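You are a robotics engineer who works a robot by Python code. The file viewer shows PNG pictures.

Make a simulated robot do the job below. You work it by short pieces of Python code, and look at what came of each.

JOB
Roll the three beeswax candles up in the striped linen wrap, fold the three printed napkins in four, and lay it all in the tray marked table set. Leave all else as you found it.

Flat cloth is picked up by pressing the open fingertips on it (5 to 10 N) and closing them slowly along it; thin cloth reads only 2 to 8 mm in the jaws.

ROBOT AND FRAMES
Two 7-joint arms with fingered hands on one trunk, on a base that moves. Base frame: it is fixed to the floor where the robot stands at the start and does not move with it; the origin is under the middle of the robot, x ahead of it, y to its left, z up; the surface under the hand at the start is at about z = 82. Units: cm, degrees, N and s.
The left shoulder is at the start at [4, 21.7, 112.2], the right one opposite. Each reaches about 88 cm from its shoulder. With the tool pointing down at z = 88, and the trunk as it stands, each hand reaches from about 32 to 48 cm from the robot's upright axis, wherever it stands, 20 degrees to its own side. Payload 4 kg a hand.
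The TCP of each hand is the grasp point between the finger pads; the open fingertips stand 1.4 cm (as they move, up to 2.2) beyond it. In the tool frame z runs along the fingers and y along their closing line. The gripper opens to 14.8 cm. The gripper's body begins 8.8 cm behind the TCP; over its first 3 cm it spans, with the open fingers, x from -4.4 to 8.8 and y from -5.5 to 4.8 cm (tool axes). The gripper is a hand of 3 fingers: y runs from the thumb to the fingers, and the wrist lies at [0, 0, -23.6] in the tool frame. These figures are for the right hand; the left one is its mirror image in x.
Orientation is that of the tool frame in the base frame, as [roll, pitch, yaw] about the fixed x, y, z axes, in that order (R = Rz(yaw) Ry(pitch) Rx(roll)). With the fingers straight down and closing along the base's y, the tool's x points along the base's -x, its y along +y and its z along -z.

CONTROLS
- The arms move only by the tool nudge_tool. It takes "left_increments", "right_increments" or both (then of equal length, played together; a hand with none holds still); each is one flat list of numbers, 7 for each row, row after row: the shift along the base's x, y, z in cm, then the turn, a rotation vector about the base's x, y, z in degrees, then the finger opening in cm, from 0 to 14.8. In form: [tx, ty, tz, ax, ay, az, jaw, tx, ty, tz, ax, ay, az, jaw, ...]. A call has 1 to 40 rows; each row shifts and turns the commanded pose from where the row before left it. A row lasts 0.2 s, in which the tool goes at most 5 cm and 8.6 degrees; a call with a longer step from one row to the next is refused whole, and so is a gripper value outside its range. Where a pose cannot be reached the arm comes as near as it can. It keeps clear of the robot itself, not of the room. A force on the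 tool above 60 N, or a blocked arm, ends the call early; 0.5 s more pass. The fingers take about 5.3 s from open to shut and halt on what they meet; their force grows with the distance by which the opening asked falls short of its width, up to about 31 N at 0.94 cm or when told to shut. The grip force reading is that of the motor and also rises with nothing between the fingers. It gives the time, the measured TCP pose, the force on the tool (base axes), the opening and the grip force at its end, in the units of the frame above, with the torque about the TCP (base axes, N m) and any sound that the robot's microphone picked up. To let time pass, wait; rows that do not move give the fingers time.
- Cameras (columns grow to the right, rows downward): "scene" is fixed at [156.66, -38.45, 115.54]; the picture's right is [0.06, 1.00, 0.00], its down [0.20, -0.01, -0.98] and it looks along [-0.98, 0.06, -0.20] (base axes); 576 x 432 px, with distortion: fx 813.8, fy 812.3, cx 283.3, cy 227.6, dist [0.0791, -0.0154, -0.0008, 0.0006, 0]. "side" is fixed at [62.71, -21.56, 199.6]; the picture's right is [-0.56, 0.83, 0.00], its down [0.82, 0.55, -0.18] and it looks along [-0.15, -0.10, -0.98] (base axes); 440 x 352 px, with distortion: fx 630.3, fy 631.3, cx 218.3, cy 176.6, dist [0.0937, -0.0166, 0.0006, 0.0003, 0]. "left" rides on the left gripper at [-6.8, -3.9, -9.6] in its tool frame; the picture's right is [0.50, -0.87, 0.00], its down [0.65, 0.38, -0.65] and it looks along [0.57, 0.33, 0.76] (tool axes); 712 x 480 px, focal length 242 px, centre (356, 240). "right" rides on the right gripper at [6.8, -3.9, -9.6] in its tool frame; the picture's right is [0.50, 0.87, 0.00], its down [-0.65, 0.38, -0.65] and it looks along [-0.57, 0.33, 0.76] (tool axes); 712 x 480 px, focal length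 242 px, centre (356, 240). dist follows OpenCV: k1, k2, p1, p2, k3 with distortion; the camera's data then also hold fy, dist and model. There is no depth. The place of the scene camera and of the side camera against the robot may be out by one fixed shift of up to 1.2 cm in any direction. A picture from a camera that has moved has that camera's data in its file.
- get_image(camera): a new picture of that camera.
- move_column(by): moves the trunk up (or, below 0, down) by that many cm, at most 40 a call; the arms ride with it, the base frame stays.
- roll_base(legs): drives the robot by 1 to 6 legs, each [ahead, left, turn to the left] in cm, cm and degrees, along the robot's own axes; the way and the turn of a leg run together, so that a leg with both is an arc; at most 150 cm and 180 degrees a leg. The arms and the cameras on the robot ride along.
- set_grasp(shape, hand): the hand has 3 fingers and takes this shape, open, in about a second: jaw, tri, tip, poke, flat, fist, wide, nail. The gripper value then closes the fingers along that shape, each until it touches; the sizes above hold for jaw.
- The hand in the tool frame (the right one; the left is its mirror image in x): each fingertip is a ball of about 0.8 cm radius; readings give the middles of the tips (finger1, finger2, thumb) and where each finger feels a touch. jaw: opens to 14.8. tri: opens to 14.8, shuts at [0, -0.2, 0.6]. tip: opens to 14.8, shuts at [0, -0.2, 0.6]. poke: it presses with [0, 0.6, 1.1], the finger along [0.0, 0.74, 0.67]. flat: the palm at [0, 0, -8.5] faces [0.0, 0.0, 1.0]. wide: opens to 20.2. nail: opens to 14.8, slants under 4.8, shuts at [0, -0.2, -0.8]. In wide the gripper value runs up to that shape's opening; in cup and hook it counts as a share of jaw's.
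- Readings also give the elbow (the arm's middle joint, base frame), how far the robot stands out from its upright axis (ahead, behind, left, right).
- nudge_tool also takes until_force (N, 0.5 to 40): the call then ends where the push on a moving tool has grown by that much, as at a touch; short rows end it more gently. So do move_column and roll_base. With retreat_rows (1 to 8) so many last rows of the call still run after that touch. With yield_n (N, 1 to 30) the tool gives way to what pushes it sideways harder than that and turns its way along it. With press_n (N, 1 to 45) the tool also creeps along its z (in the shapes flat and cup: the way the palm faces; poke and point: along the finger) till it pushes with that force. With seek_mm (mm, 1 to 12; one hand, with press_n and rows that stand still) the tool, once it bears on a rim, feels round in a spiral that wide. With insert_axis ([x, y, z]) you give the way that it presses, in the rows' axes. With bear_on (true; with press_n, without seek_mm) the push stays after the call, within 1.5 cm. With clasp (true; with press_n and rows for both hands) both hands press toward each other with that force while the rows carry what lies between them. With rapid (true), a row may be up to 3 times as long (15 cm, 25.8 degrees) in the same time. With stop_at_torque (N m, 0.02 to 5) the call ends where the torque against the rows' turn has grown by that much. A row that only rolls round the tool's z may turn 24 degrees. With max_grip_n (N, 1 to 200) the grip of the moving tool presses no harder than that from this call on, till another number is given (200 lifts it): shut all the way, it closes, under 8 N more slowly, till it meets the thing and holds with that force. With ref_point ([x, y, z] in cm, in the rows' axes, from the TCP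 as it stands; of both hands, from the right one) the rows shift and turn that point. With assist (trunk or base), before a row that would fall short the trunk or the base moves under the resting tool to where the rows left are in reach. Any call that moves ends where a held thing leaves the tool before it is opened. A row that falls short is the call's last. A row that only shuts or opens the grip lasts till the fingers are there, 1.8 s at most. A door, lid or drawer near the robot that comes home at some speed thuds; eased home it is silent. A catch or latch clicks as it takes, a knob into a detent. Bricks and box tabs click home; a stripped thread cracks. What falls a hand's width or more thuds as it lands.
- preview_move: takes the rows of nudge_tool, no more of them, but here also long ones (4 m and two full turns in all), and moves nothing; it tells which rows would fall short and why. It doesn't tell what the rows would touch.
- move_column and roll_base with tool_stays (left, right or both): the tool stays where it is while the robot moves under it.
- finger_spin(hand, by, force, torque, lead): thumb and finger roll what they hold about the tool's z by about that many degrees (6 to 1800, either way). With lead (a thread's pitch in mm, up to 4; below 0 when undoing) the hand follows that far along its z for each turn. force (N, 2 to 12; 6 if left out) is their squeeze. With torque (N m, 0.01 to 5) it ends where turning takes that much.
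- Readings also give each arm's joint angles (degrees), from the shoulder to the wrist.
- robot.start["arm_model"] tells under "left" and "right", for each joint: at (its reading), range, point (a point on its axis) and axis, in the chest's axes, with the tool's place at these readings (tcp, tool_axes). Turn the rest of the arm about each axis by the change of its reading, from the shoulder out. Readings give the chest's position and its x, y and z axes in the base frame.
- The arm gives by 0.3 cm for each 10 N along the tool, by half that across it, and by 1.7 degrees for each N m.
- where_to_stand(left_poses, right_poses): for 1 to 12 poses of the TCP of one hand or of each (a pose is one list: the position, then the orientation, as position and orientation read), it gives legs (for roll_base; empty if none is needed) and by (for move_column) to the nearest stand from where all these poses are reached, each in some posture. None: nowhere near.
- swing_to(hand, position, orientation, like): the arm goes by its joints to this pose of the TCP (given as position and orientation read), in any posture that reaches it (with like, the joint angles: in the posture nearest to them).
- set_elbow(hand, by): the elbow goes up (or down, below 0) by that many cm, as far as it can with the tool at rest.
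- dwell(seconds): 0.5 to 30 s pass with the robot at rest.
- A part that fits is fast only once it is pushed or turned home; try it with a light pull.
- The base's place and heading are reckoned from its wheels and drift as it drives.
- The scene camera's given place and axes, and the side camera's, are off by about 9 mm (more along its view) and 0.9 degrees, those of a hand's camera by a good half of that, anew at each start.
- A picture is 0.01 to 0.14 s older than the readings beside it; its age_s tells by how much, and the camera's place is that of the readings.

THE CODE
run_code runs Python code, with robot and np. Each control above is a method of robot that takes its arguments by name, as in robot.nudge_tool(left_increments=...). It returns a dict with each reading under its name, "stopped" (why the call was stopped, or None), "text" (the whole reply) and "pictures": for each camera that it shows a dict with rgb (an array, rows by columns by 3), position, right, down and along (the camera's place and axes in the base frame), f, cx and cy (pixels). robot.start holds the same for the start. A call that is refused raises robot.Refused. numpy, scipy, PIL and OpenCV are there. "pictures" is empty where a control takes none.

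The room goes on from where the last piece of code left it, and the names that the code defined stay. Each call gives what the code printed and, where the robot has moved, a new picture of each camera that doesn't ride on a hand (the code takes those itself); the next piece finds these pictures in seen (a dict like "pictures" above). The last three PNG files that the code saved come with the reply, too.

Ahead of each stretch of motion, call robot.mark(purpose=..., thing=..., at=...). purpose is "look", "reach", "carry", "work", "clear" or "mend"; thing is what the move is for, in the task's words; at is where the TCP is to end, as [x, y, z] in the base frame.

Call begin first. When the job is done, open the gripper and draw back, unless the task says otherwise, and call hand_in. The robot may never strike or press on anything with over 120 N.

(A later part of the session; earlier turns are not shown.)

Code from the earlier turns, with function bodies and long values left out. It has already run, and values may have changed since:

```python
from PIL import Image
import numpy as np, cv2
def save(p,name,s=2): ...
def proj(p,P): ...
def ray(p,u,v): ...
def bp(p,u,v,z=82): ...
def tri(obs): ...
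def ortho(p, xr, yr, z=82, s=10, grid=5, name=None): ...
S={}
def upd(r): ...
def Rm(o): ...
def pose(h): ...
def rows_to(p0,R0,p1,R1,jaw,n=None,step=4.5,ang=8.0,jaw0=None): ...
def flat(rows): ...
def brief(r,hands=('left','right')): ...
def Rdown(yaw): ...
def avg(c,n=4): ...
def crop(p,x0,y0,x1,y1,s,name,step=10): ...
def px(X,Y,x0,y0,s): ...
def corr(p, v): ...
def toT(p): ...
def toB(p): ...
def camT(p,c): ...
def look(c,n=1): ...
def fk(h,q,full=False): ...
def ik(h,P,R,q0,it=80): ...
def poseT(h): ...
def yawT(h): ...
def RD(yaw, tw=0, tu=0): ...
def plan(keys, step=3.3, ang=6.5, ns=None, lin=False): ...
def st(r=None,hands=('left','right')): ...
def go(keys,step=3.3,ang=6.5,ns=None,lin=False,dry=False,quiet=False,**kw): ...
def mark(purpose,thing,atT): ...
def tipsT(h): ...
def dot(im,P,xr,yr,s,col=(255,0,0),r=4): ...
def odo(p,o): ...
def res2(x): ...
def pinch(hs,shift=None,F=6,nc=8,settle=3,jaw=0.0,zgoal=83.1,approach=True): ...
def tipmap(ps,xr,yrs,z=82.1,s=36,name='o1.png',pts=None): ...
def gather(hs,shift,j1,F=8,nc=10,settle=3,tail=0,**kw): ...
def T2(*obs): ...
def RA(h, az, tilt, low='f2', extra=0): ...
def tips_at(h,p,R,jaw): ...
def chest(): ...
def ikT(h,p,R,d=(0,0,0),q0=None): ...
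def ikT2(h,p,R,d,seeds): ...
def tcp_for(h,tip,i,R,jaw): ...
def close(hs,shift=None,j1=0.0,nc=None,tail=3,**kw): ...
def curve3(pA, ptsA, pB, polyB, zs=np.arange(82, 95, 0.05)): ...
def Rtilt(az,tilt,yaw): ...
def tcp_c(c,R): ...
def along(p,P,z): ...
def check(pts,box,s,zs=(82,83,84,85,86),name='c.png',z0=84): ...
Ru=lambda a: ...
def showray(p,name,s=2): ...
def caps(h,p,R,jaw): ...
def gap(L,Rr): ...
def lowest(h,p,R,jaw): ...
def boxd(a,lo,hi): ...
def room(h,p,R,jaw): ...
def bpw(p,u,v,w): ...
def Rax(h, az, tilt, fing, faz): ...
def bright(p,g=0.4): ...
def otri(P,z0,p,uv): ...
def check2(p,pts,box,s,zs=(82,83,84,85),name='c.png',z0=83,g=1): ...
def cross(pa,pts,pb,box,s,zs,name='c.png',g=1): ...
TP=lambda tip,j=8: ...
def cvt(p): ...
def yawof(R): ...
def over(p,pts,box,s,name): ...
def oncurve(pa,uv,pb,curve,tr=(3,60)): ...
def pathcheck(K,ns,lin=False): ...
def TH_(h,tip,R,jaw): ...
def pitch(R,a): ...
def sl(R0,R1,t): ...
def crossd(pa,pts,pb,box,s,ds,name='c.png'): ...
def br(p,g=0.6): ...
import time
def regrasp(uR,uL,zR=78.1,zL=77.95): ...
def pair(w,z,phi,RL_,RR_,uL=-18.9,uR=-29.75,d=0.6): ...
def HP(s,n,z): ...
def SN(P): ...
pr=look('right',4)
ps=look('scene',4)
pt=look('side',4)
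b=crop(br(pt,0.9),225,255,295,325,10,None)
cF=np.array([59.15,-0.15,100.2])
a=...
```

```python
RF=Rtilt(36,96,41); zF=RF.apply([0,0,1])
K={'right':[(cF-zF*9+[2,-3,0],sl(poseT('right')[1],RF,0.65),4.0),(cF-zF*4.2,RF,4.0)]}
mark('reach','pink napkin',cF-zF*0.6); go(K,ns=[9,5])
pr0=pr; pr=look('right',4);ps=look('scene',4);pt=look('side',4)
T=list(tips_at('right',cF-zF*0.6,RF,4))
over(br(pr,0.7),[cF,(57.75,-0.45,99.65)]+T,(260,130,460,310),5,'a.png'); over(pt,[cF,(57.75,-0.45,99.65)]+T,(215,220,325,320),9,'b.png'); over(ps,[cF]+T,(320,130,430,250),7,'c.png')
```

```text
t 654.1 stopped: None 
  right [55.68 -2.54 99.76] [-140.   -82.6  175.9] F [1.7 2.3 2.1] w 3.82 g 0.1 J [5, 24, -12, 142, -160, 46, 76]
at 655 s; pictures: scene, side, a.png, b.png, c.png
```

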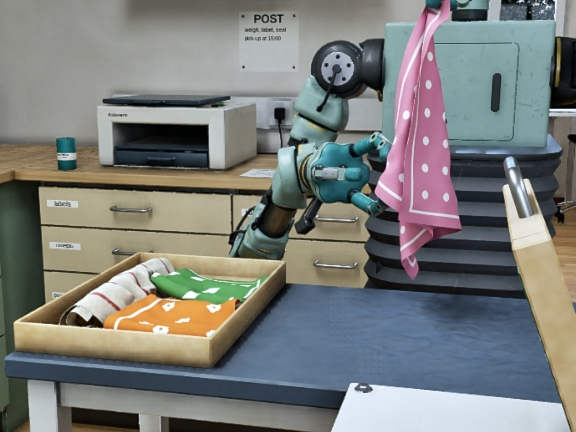

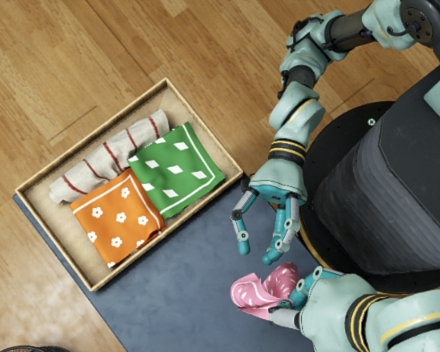

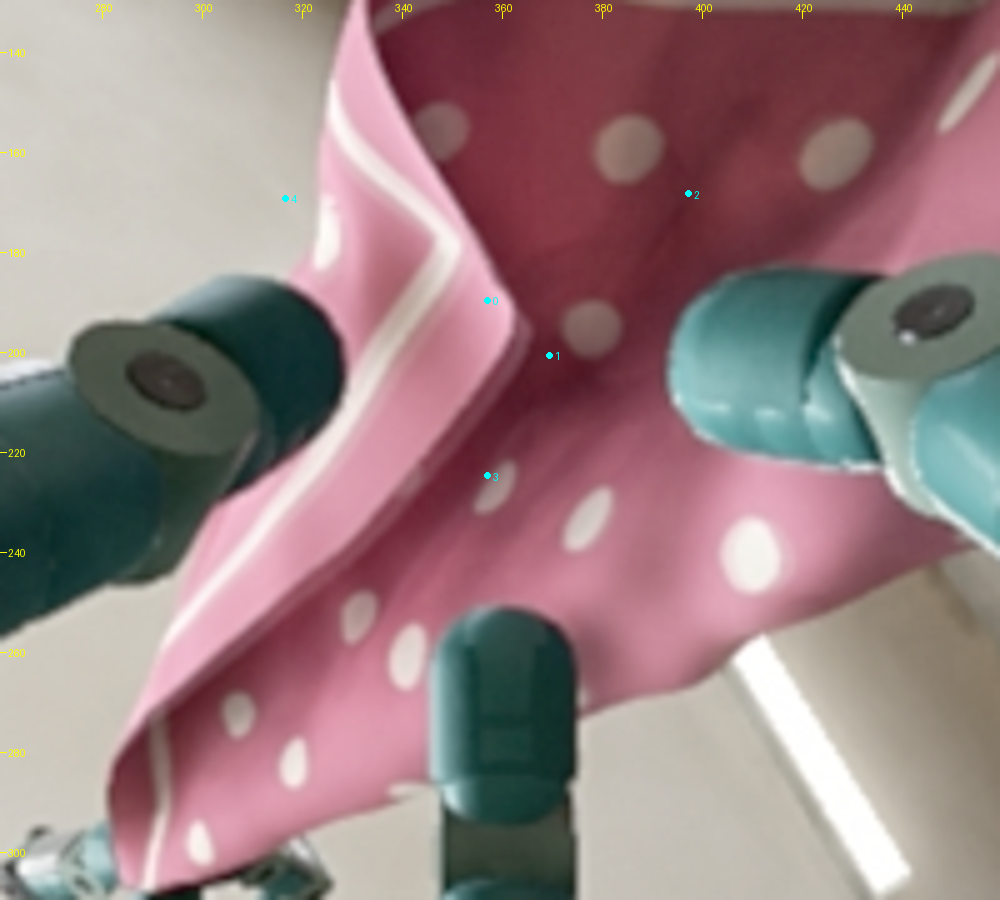

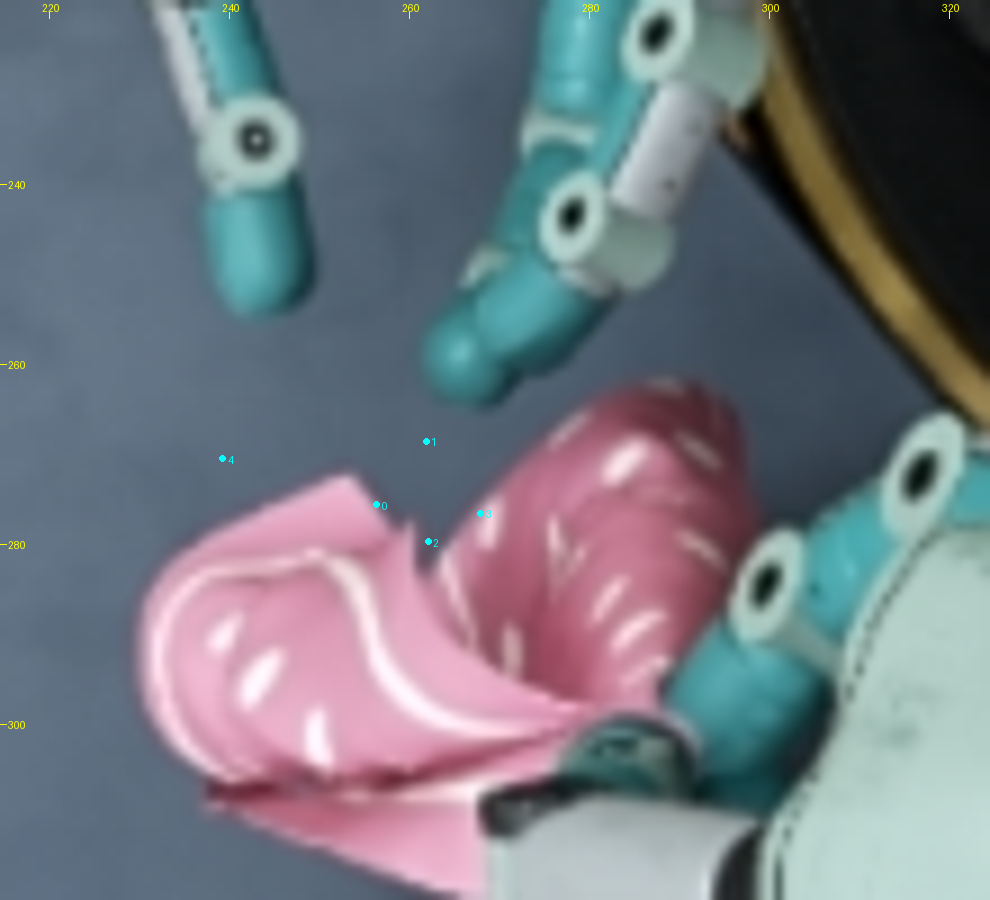

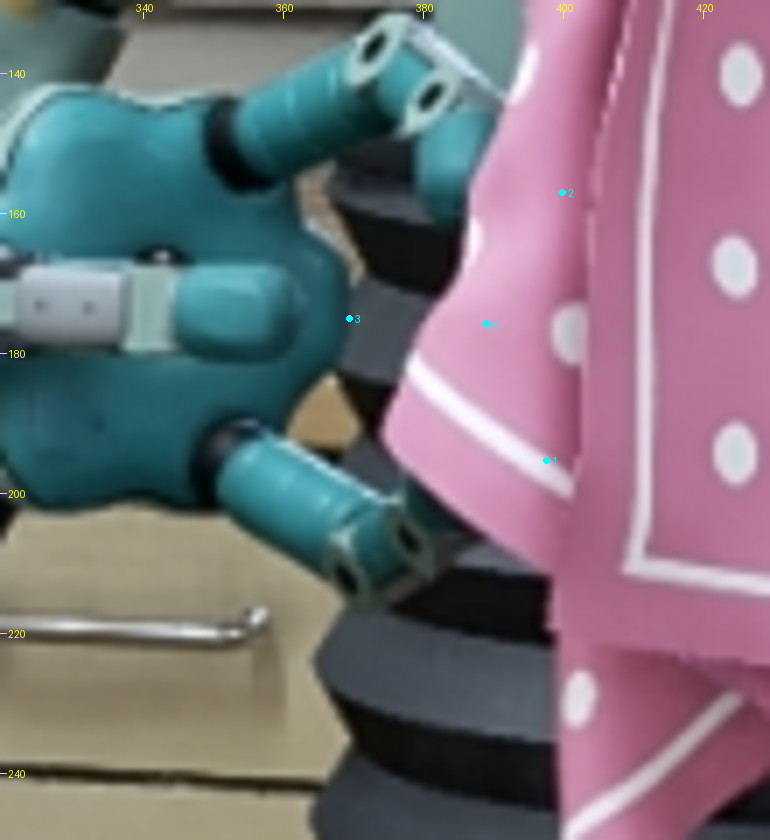

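```python
ims=[]
for i in range(6):
    r=robot.get_image(camera='side'); p=camT(r['pictures']['side'],'side'); ims.append(crop(p,220,245,305,320,5,None)); print(r.get('t'),end=' ')
    time.sleep(0.3)
Image.fromarray(np.vstack([np.hstack(ims[:3]),np.hstack(ims[3:])])).save('a.png')
pr=look('right',3);pt=look('side',3)
a=crop(br(pr,0.7),310,140,410,240,7,None); b=crop(br(pt,0.9),225,250,295,320,10,None); Image.fromarray(np.hstack([a,b])).save('b.png')
```

```text
None None None None None None
at 655 s; pictures: a.png, b.png
```

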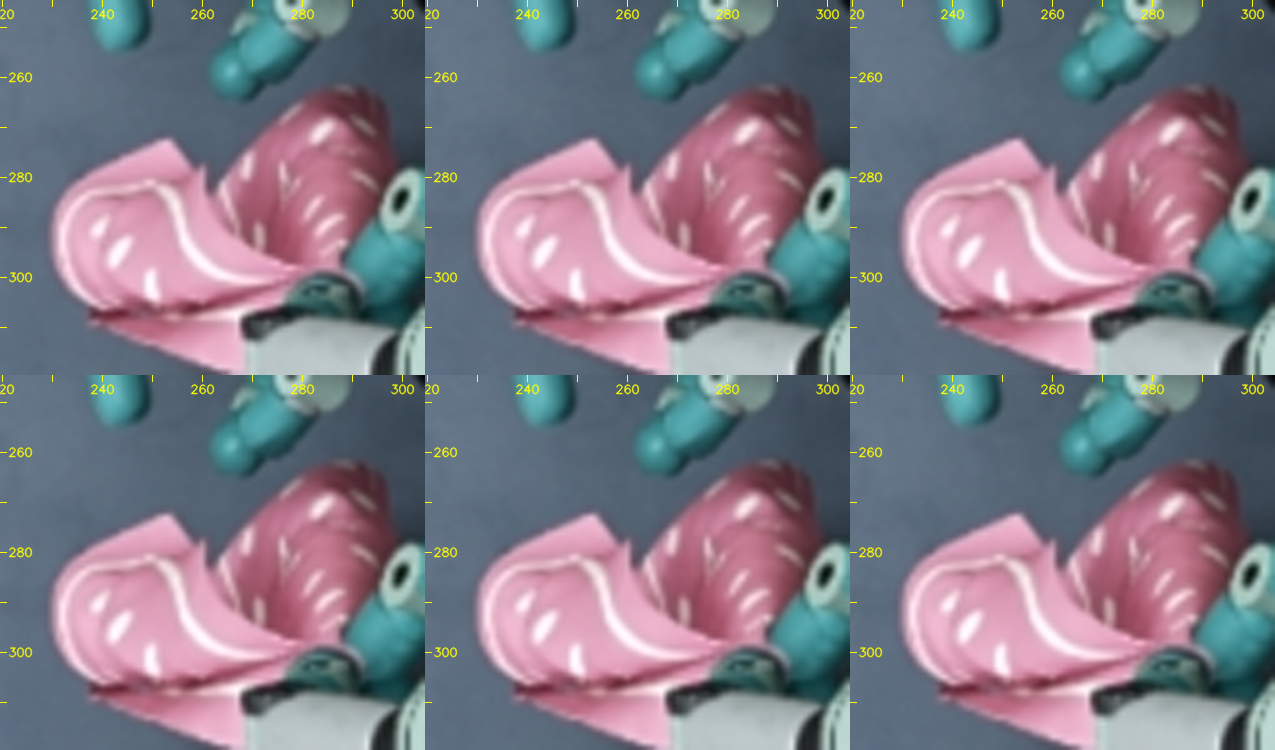

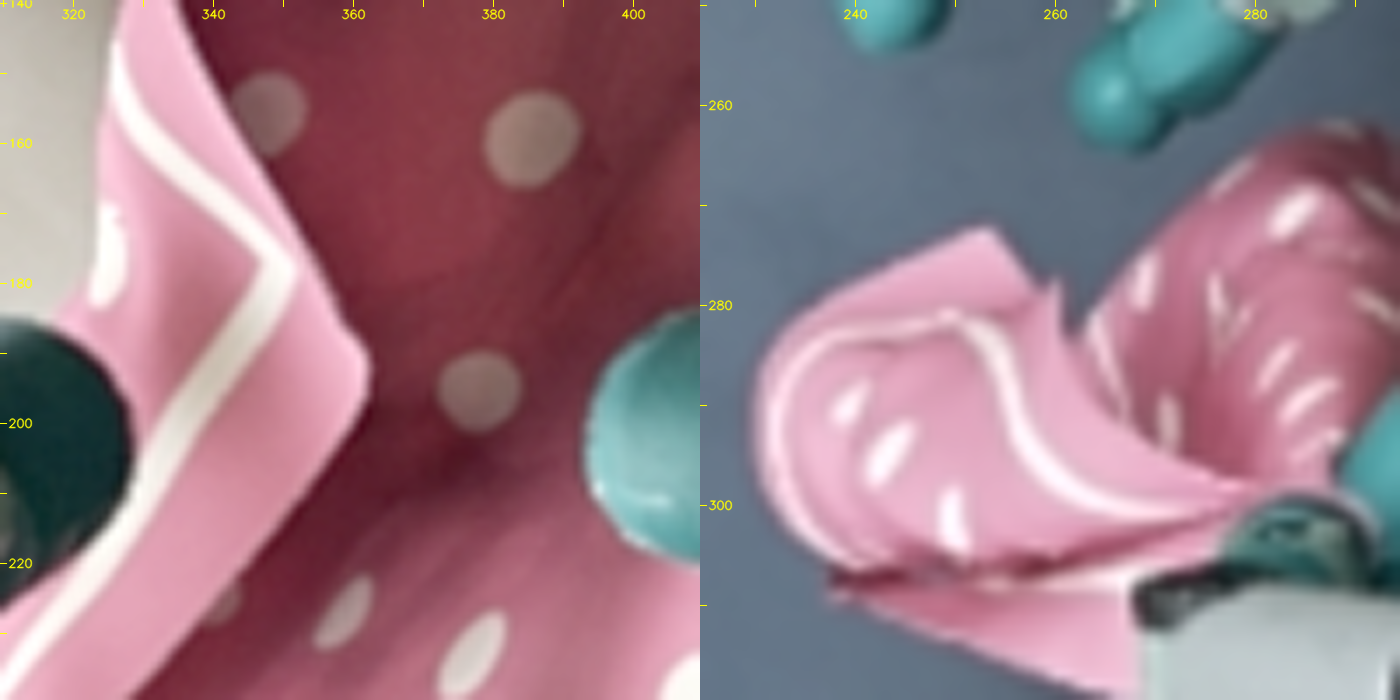

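```python
ims=[]
for i in range(6):
    upd(robot.dwell(seconds=0.6)); p=look('side'); ims.append(crop(p,220,245,305,320,5,None))
Image.fromarray(np.vstack([np.hstack(ims[:3]),np.hstack(ims[3:])])).save('a.png')
pr=look('right',3);pt=look('side',3)
a=crop(br(pr,0.7),310,140,410,240,7,None); b=crop(br(pt,0.9),225,250,295,320,10,None); Image.fromarray(np.hstack([a,b])).save('b.png')
```

```text
at 660 s; pictures: scene, side, a.png, b.png
```

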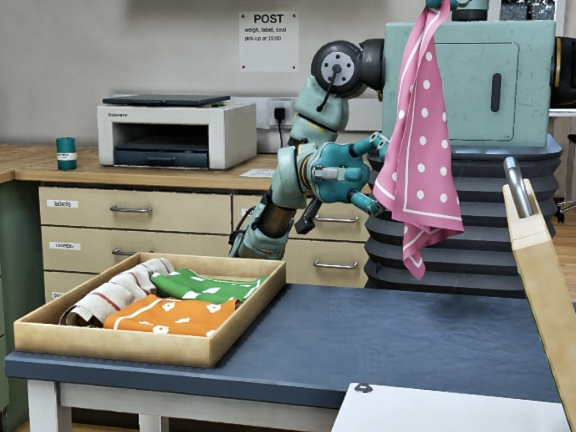

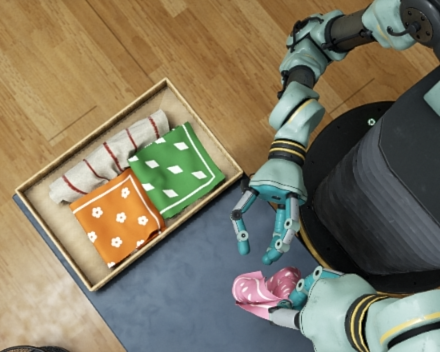

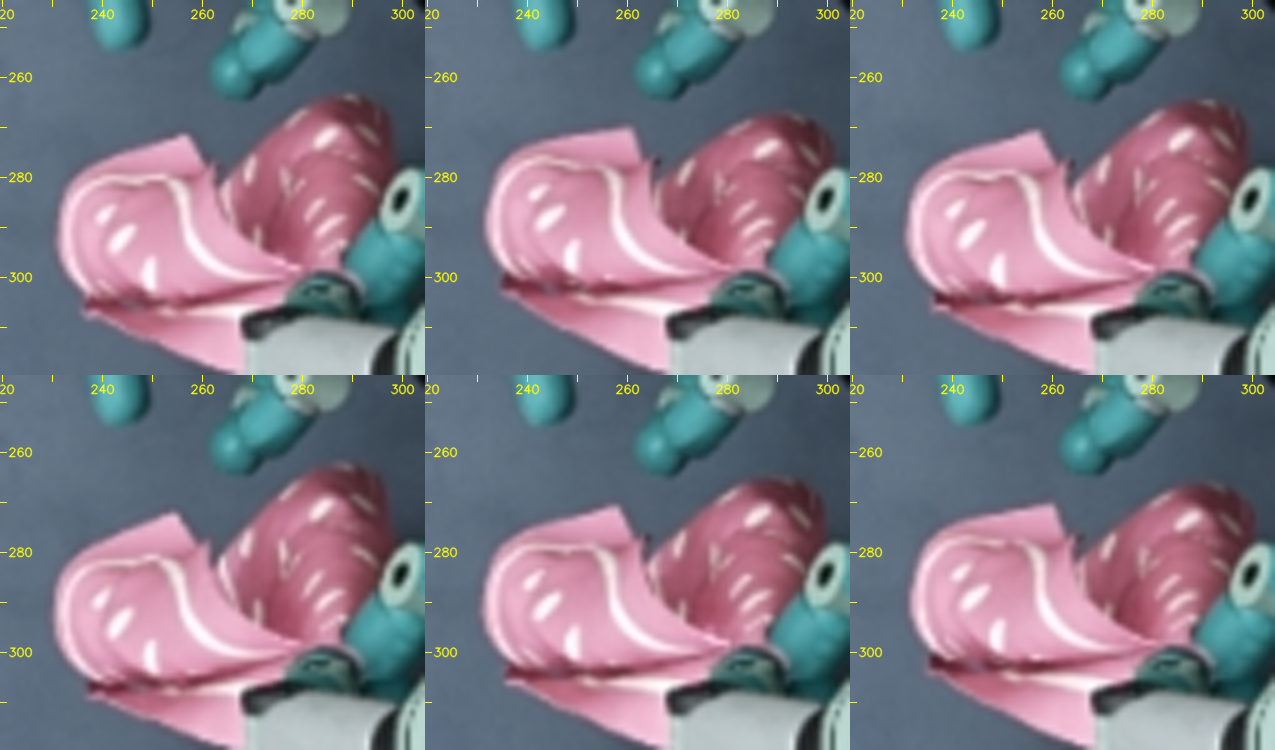

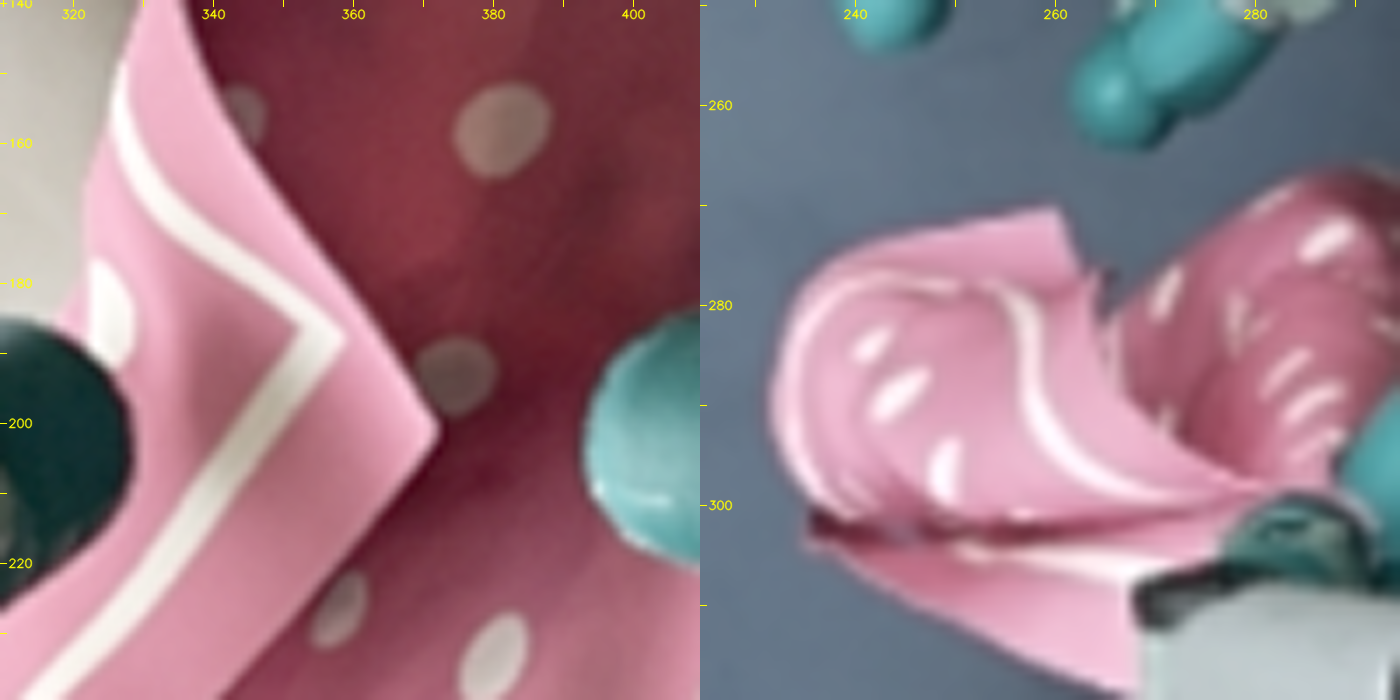

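```python
cF=np.array([60.0,-0.05,100.15]); RF=Rtilt(36,96,45); zF=RF.apply([0,0,1])
go({'right':[(cF-zF*0.5,RF,3.6)]},ns=[4])
close(['right'],max_grip_n=15)
pr=look('right',3);ps=look('scene',3);pt=look('side',3)
crop(br(pr,0.7),260,130,460,310,5,'a.png'); crop(pt,215,220,325,320,9,'b.png'); crop(ps,330,110,480,290,5,'c.png')
```

```text
t 661.7 stopped: None 
  right [ 59.65  -0.32 100.11] [-124.1  -78.7  159.8] F [1.7 2.8 1.8] w 3.62 g 0.0 J [10, 17, -13, 136, -159, 49, 64]
t 665.7 stopped: None 
  right [ 59.67  -0.31 100.11] [-124.   -78.7  159.7] F [1.7 2.8 1.5] w 1.0 g 14.6 J [10, 17, -13, 136, -159, 49, 64]
right [[0.64, 0.33, 0.3], [-0.38, 0.24, 0.17], [0.0, -0.78, 0.49]] None [ 59.98  -0.18 100.07]
at 671 s; pictures: scene, side, a.png, b.png, c.png
```

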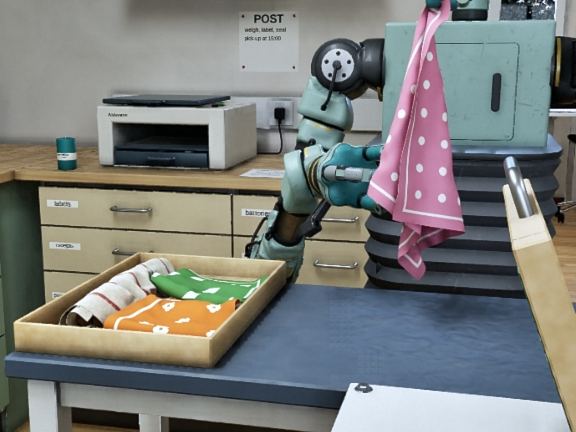

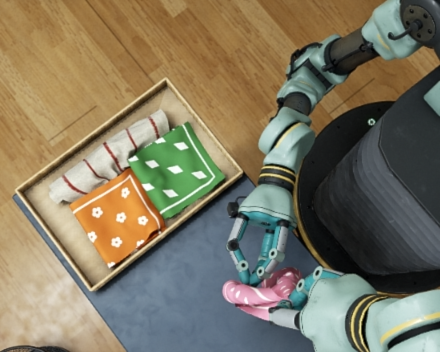

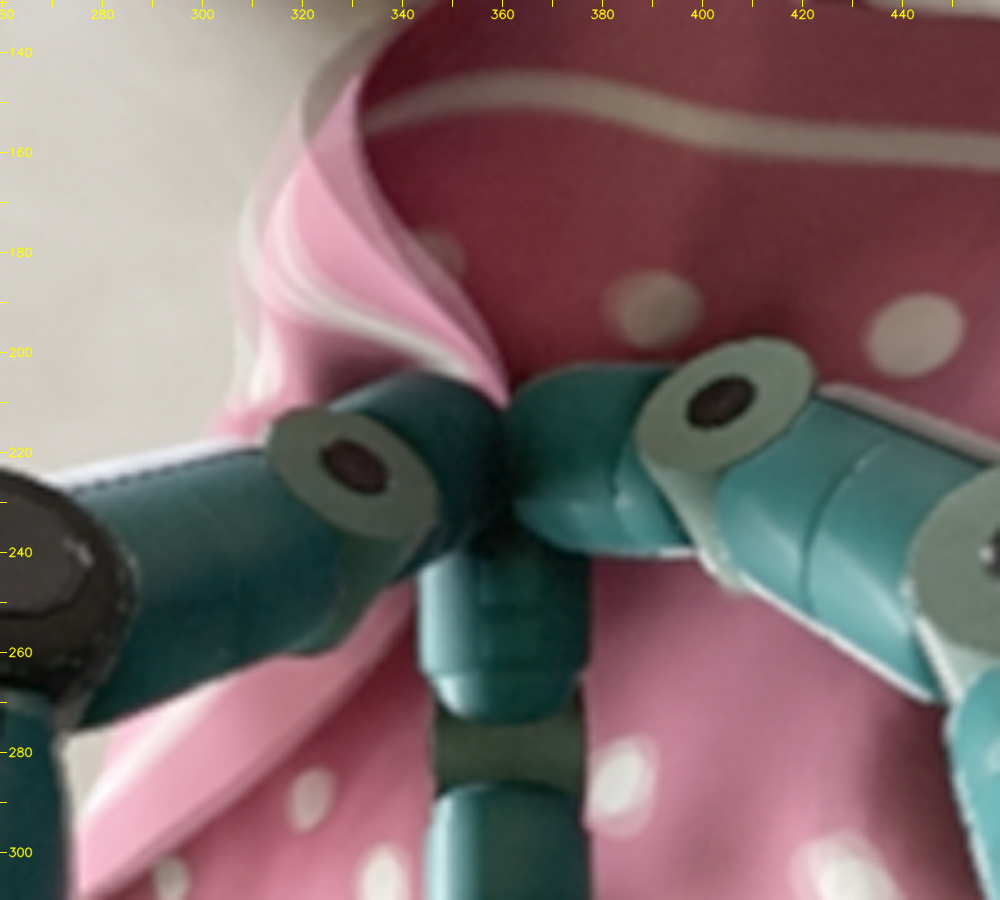

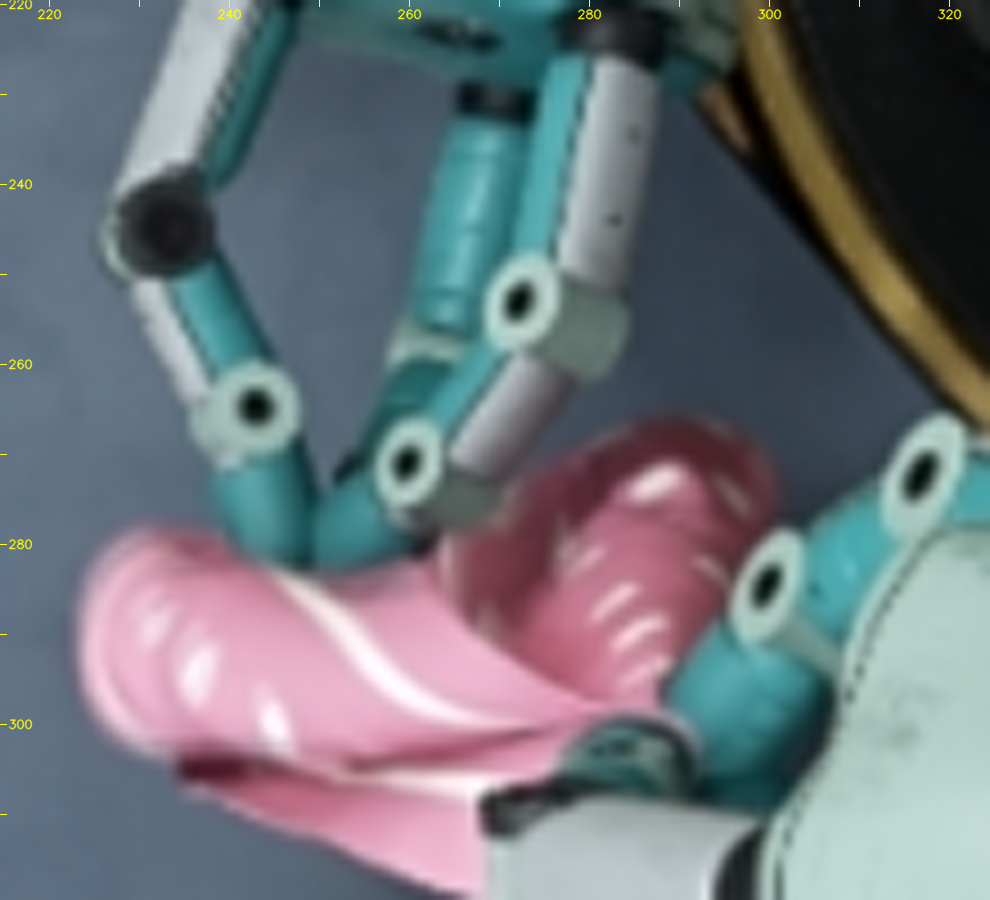

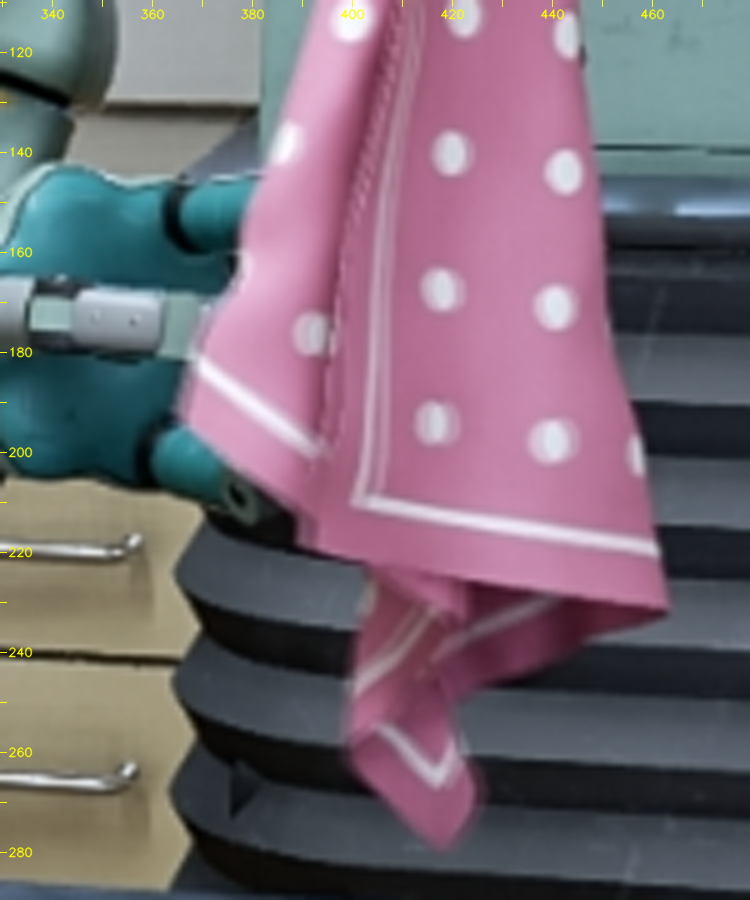

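```python
pr=look('right',6);pt=look('side',4)
crop(br(pr,0.4),325,185,400,260,13,'a.png'); crop(br(pt,0.7),232,262,272,297,22,'b.png'); print(S['right_width'],S['right_grasp_force'],S.get('right_touch'),[k for k in S if 'touch' in k])
r=robot.dwell(seconds=0.5); print(r['text'][:1800])
```

```text
1.0 14.6 [[2.35, 1.11, 0.46], None, None] ['right_touch', 'left_touch']
t: 674.5
left_position: [57.92, -12.77, 121.46]
left_orientation: [-158.1, -7.9, -140.8]
left_contact_force: [0.8, -1.3, -0.6]
left_mean force: [0.72, -1.31, -0.76]
left_ft_torque: [0.14, 0.12, -0.01]
left_width: 1.08
left_grasp_force: 14.6
left_shape: jaw
left_fingertips: [[-0.67, 0.35, 0.19], [0.46, 0.42, 0.14], [-0.04, -0.9, 0.4]]
left_joint angles: [117.9, 14.4, -73.4, 81.6, -111.9, 115.0, 4.5]
left_elbow: [53.4, 20.9, 130.3]
right_position: [56.86, -18.05, 100.08]
right_orientation: [-55.9, 78.7, -37.5]
right_contact_force: [2.6, 1.5, 2.5]
right_mean force: [2.52, 1.67, 2.5]
right_ft_torque: [0.07, 0.32, 0.03]
right_width: 0.52
right_grasp_force: 15.0
right_shape: jaw
right_fingertips: [[0.75, 0.3, 0.37], [-0.4, 0.17, 0.27], [-0.06, -0.81, 0.5]]
right_joint angles: [10.4, 17.3, -13.0, 135.4, -158.5, 48.8, 64.3]
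right_elbow: [14.3, -29.5, 78.7]
trunk travel left (down, up): [-29.7, 20.9]
robot x, y, heading: [11.3, 4.59, -17.6]
stands out: [57.0, 28.0, 35.0, 38.0]
chest position: [11.61, 4.62, 112.61]
chest axes: [[0.9541, -0.2993, -0.0038], [0.2993, 0.9541, 0.0005], [0.0035, -0.0016, 1.0]]
at 674 s; pictures: scene, side, a.png, b.png
```

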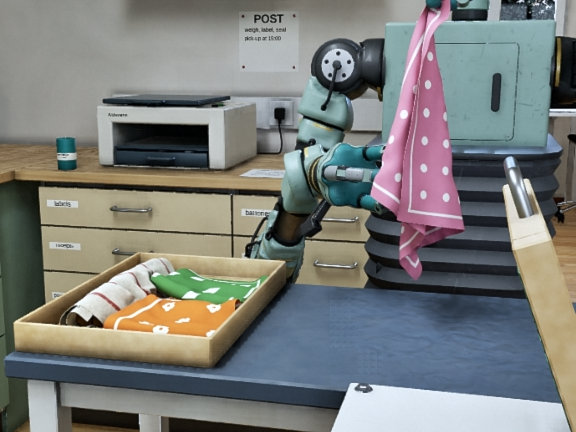

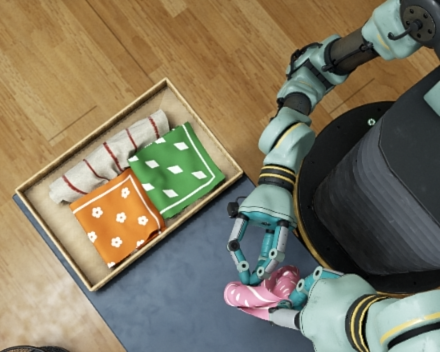

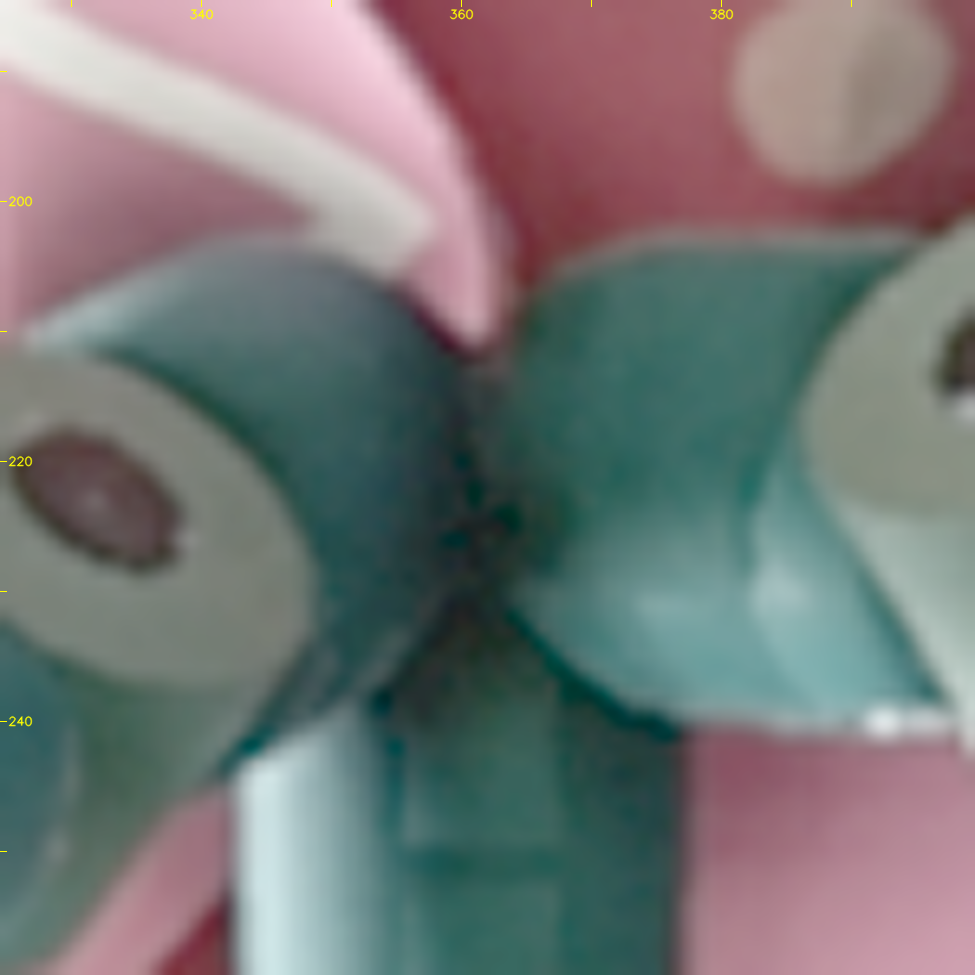

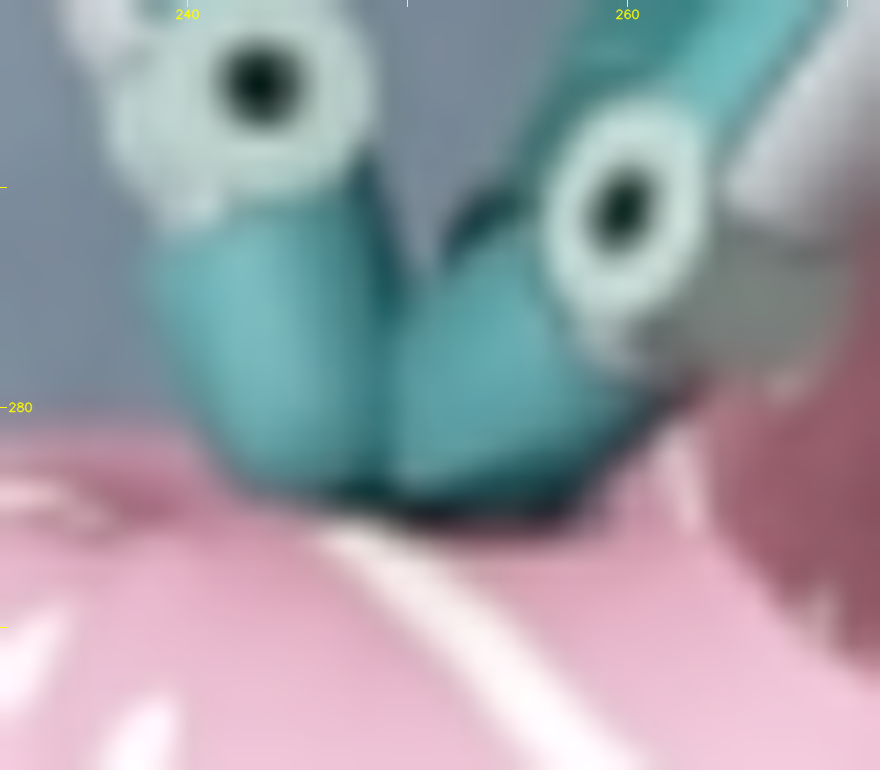

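```python
Nn=np.array([-.42,-.62,.66]); CF=np.array([60.3,0.33,100.8])+0.2*Nn
def outer(R,jaw,C):
    y=-R.apply([.866,.5,0]); z=R.apply([0,0,1]); return (C-0.5*z-(jaw/4)*y,R,jaw)
for az,tl in [(32,106),(34,104),(36,102)]:
    RF2=Rtilt(az,tl,az+9); K={'right':[outer(RF2,3.4,CF)]}
    pv=robot.preview_move(right_increments=flat(plan(K,ns=[7])['right']))['text']; print(az,tl,pv[:150], tips_at('right',*K['right'][0]).round(1).tolist())
    if pv.startswith('every'): break
mark('mend','pink napkin',K['right'][0][0]); go(K,ns=[7]); upd(robot.dwell(seconds=1.5))
pr=look('right');ps=look('scene');pt=look('side')
crop(br(pr,0.6),260,130,460,310,5,'a.png'); over(br(pt,0.8),[CF]+list(tipsT('right')),(220,245,300,320),12,'b.png'); crop(ps,330,110,480,290,5,'c.png')
```

```text
32 106 every row is in reach
right fingertips at the last pose, as now bent (base frame): [[57.7, -17.2, 99.4], [57.2, -17.2, 100.4], [57.9, -18.2, 100.3]] [[60.4, 1.7, 98.0], [59.0, 1.7, 102.1], [61.5, -1.5, 100.6]]
t 676.5 stopped: None 
  right [ 59.82   0.3  100.  ] [-151.6  -72.  -177.9] F [1.9 2.6 2.2] w 3.68 g 0.1 J [4, 8, -11, 131, -151, 34, 54]
at 679 s; pictures: scene, side, a.png, b.png, c.png
```

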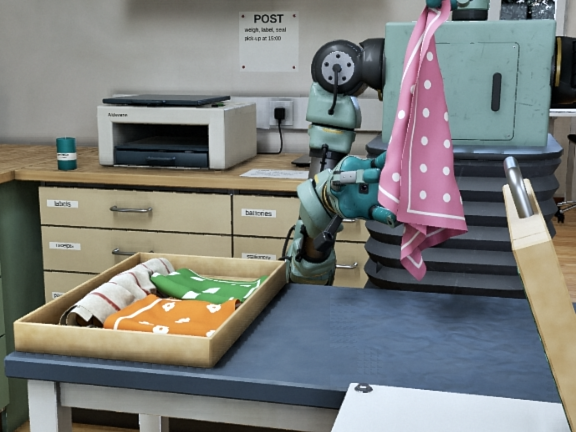

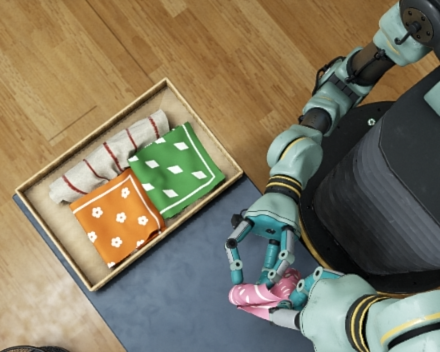

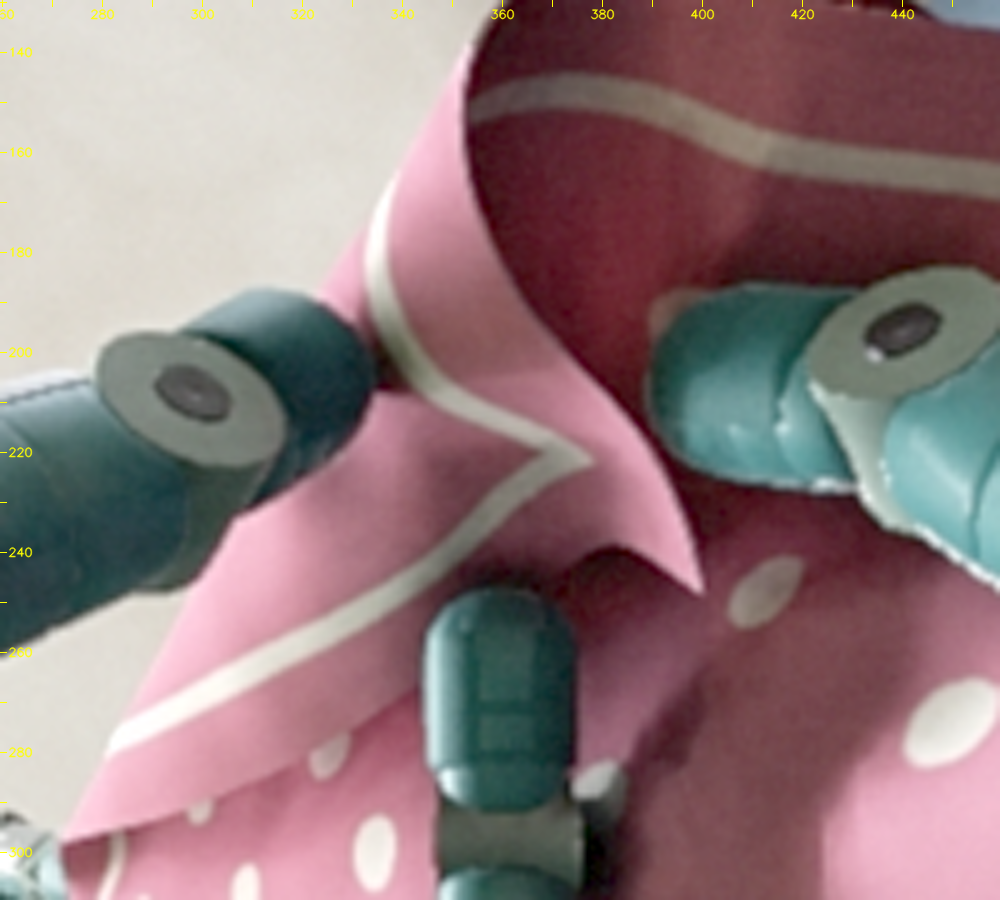

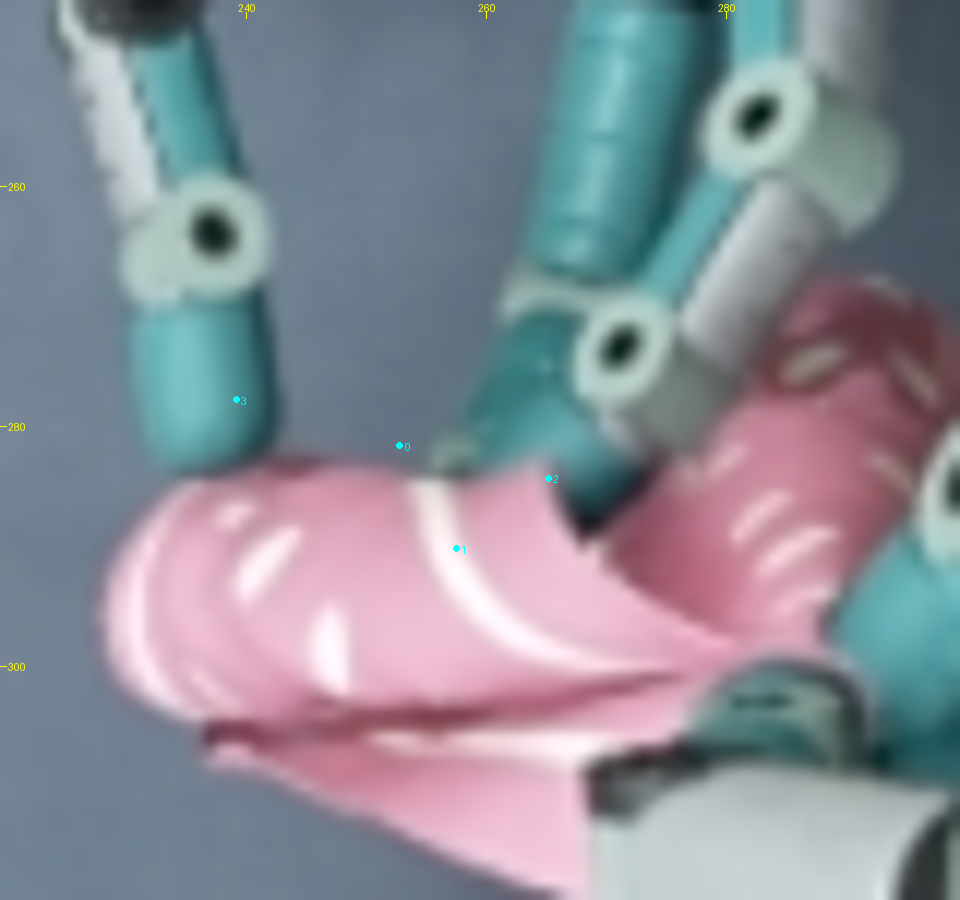

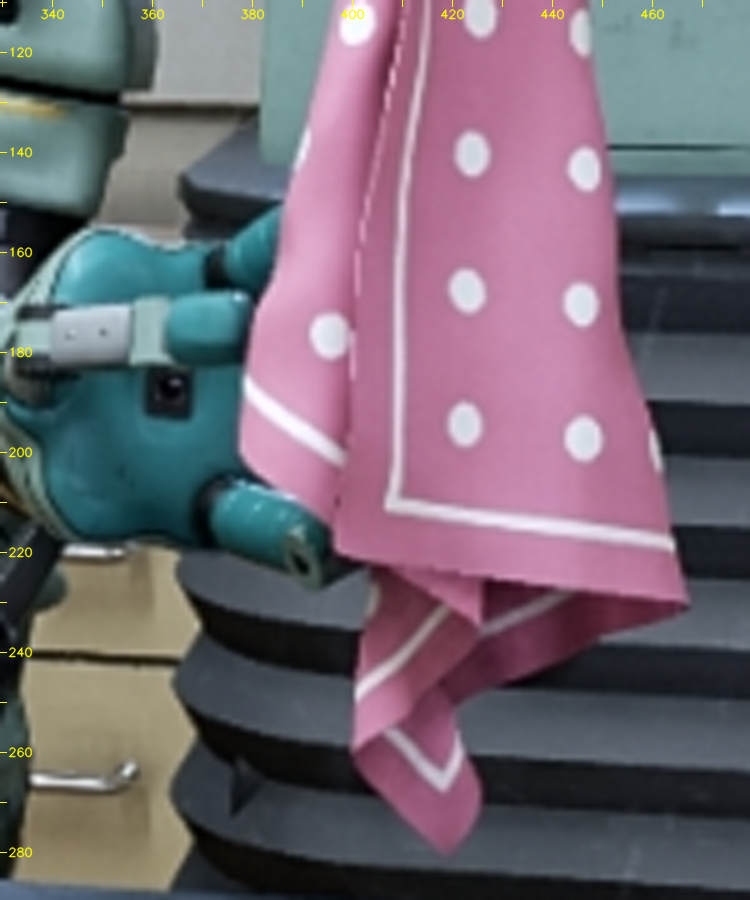

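```python
y_=-RF2.apply([.866,.5,0]); z_=RF2.apply([0,0,1]); C2=CF+0.35*y_-0.3*z_
K={'right':[outer(RF2,j,C2) for j in (3.0,2.0,1.0,0)]+[(None,None,0)]}
go(K,ns=[2,2,2,2,3],max_grip_n=15)
pr=look('right',2);pt=look('side')
crop(br(pr,0.5),300,160,430,290,7,'a.png'); crop(br(pt,0.8),220,245,300,320,12,'b.png'); print(S['right_fingertips'],S.get('right_touch'))
```

```text
t 681.3 stopped: None 
  right [ 59.63  -0.3  101.01] [-152.1  -71.5 -177.4] F [1.  2.7 1.8] w 1.36 g 14.8 J [5, 8, -10, 132, -151, 36, 54]
[[0.76, 0.37, 0.27], [-0.62, 0.15, 0.04], [0.02, -0.75, 0.24]] [[2.35, 1.11, 0.46], None, None]
at 683 s; pictures: scene, side, a.png, b.png
```

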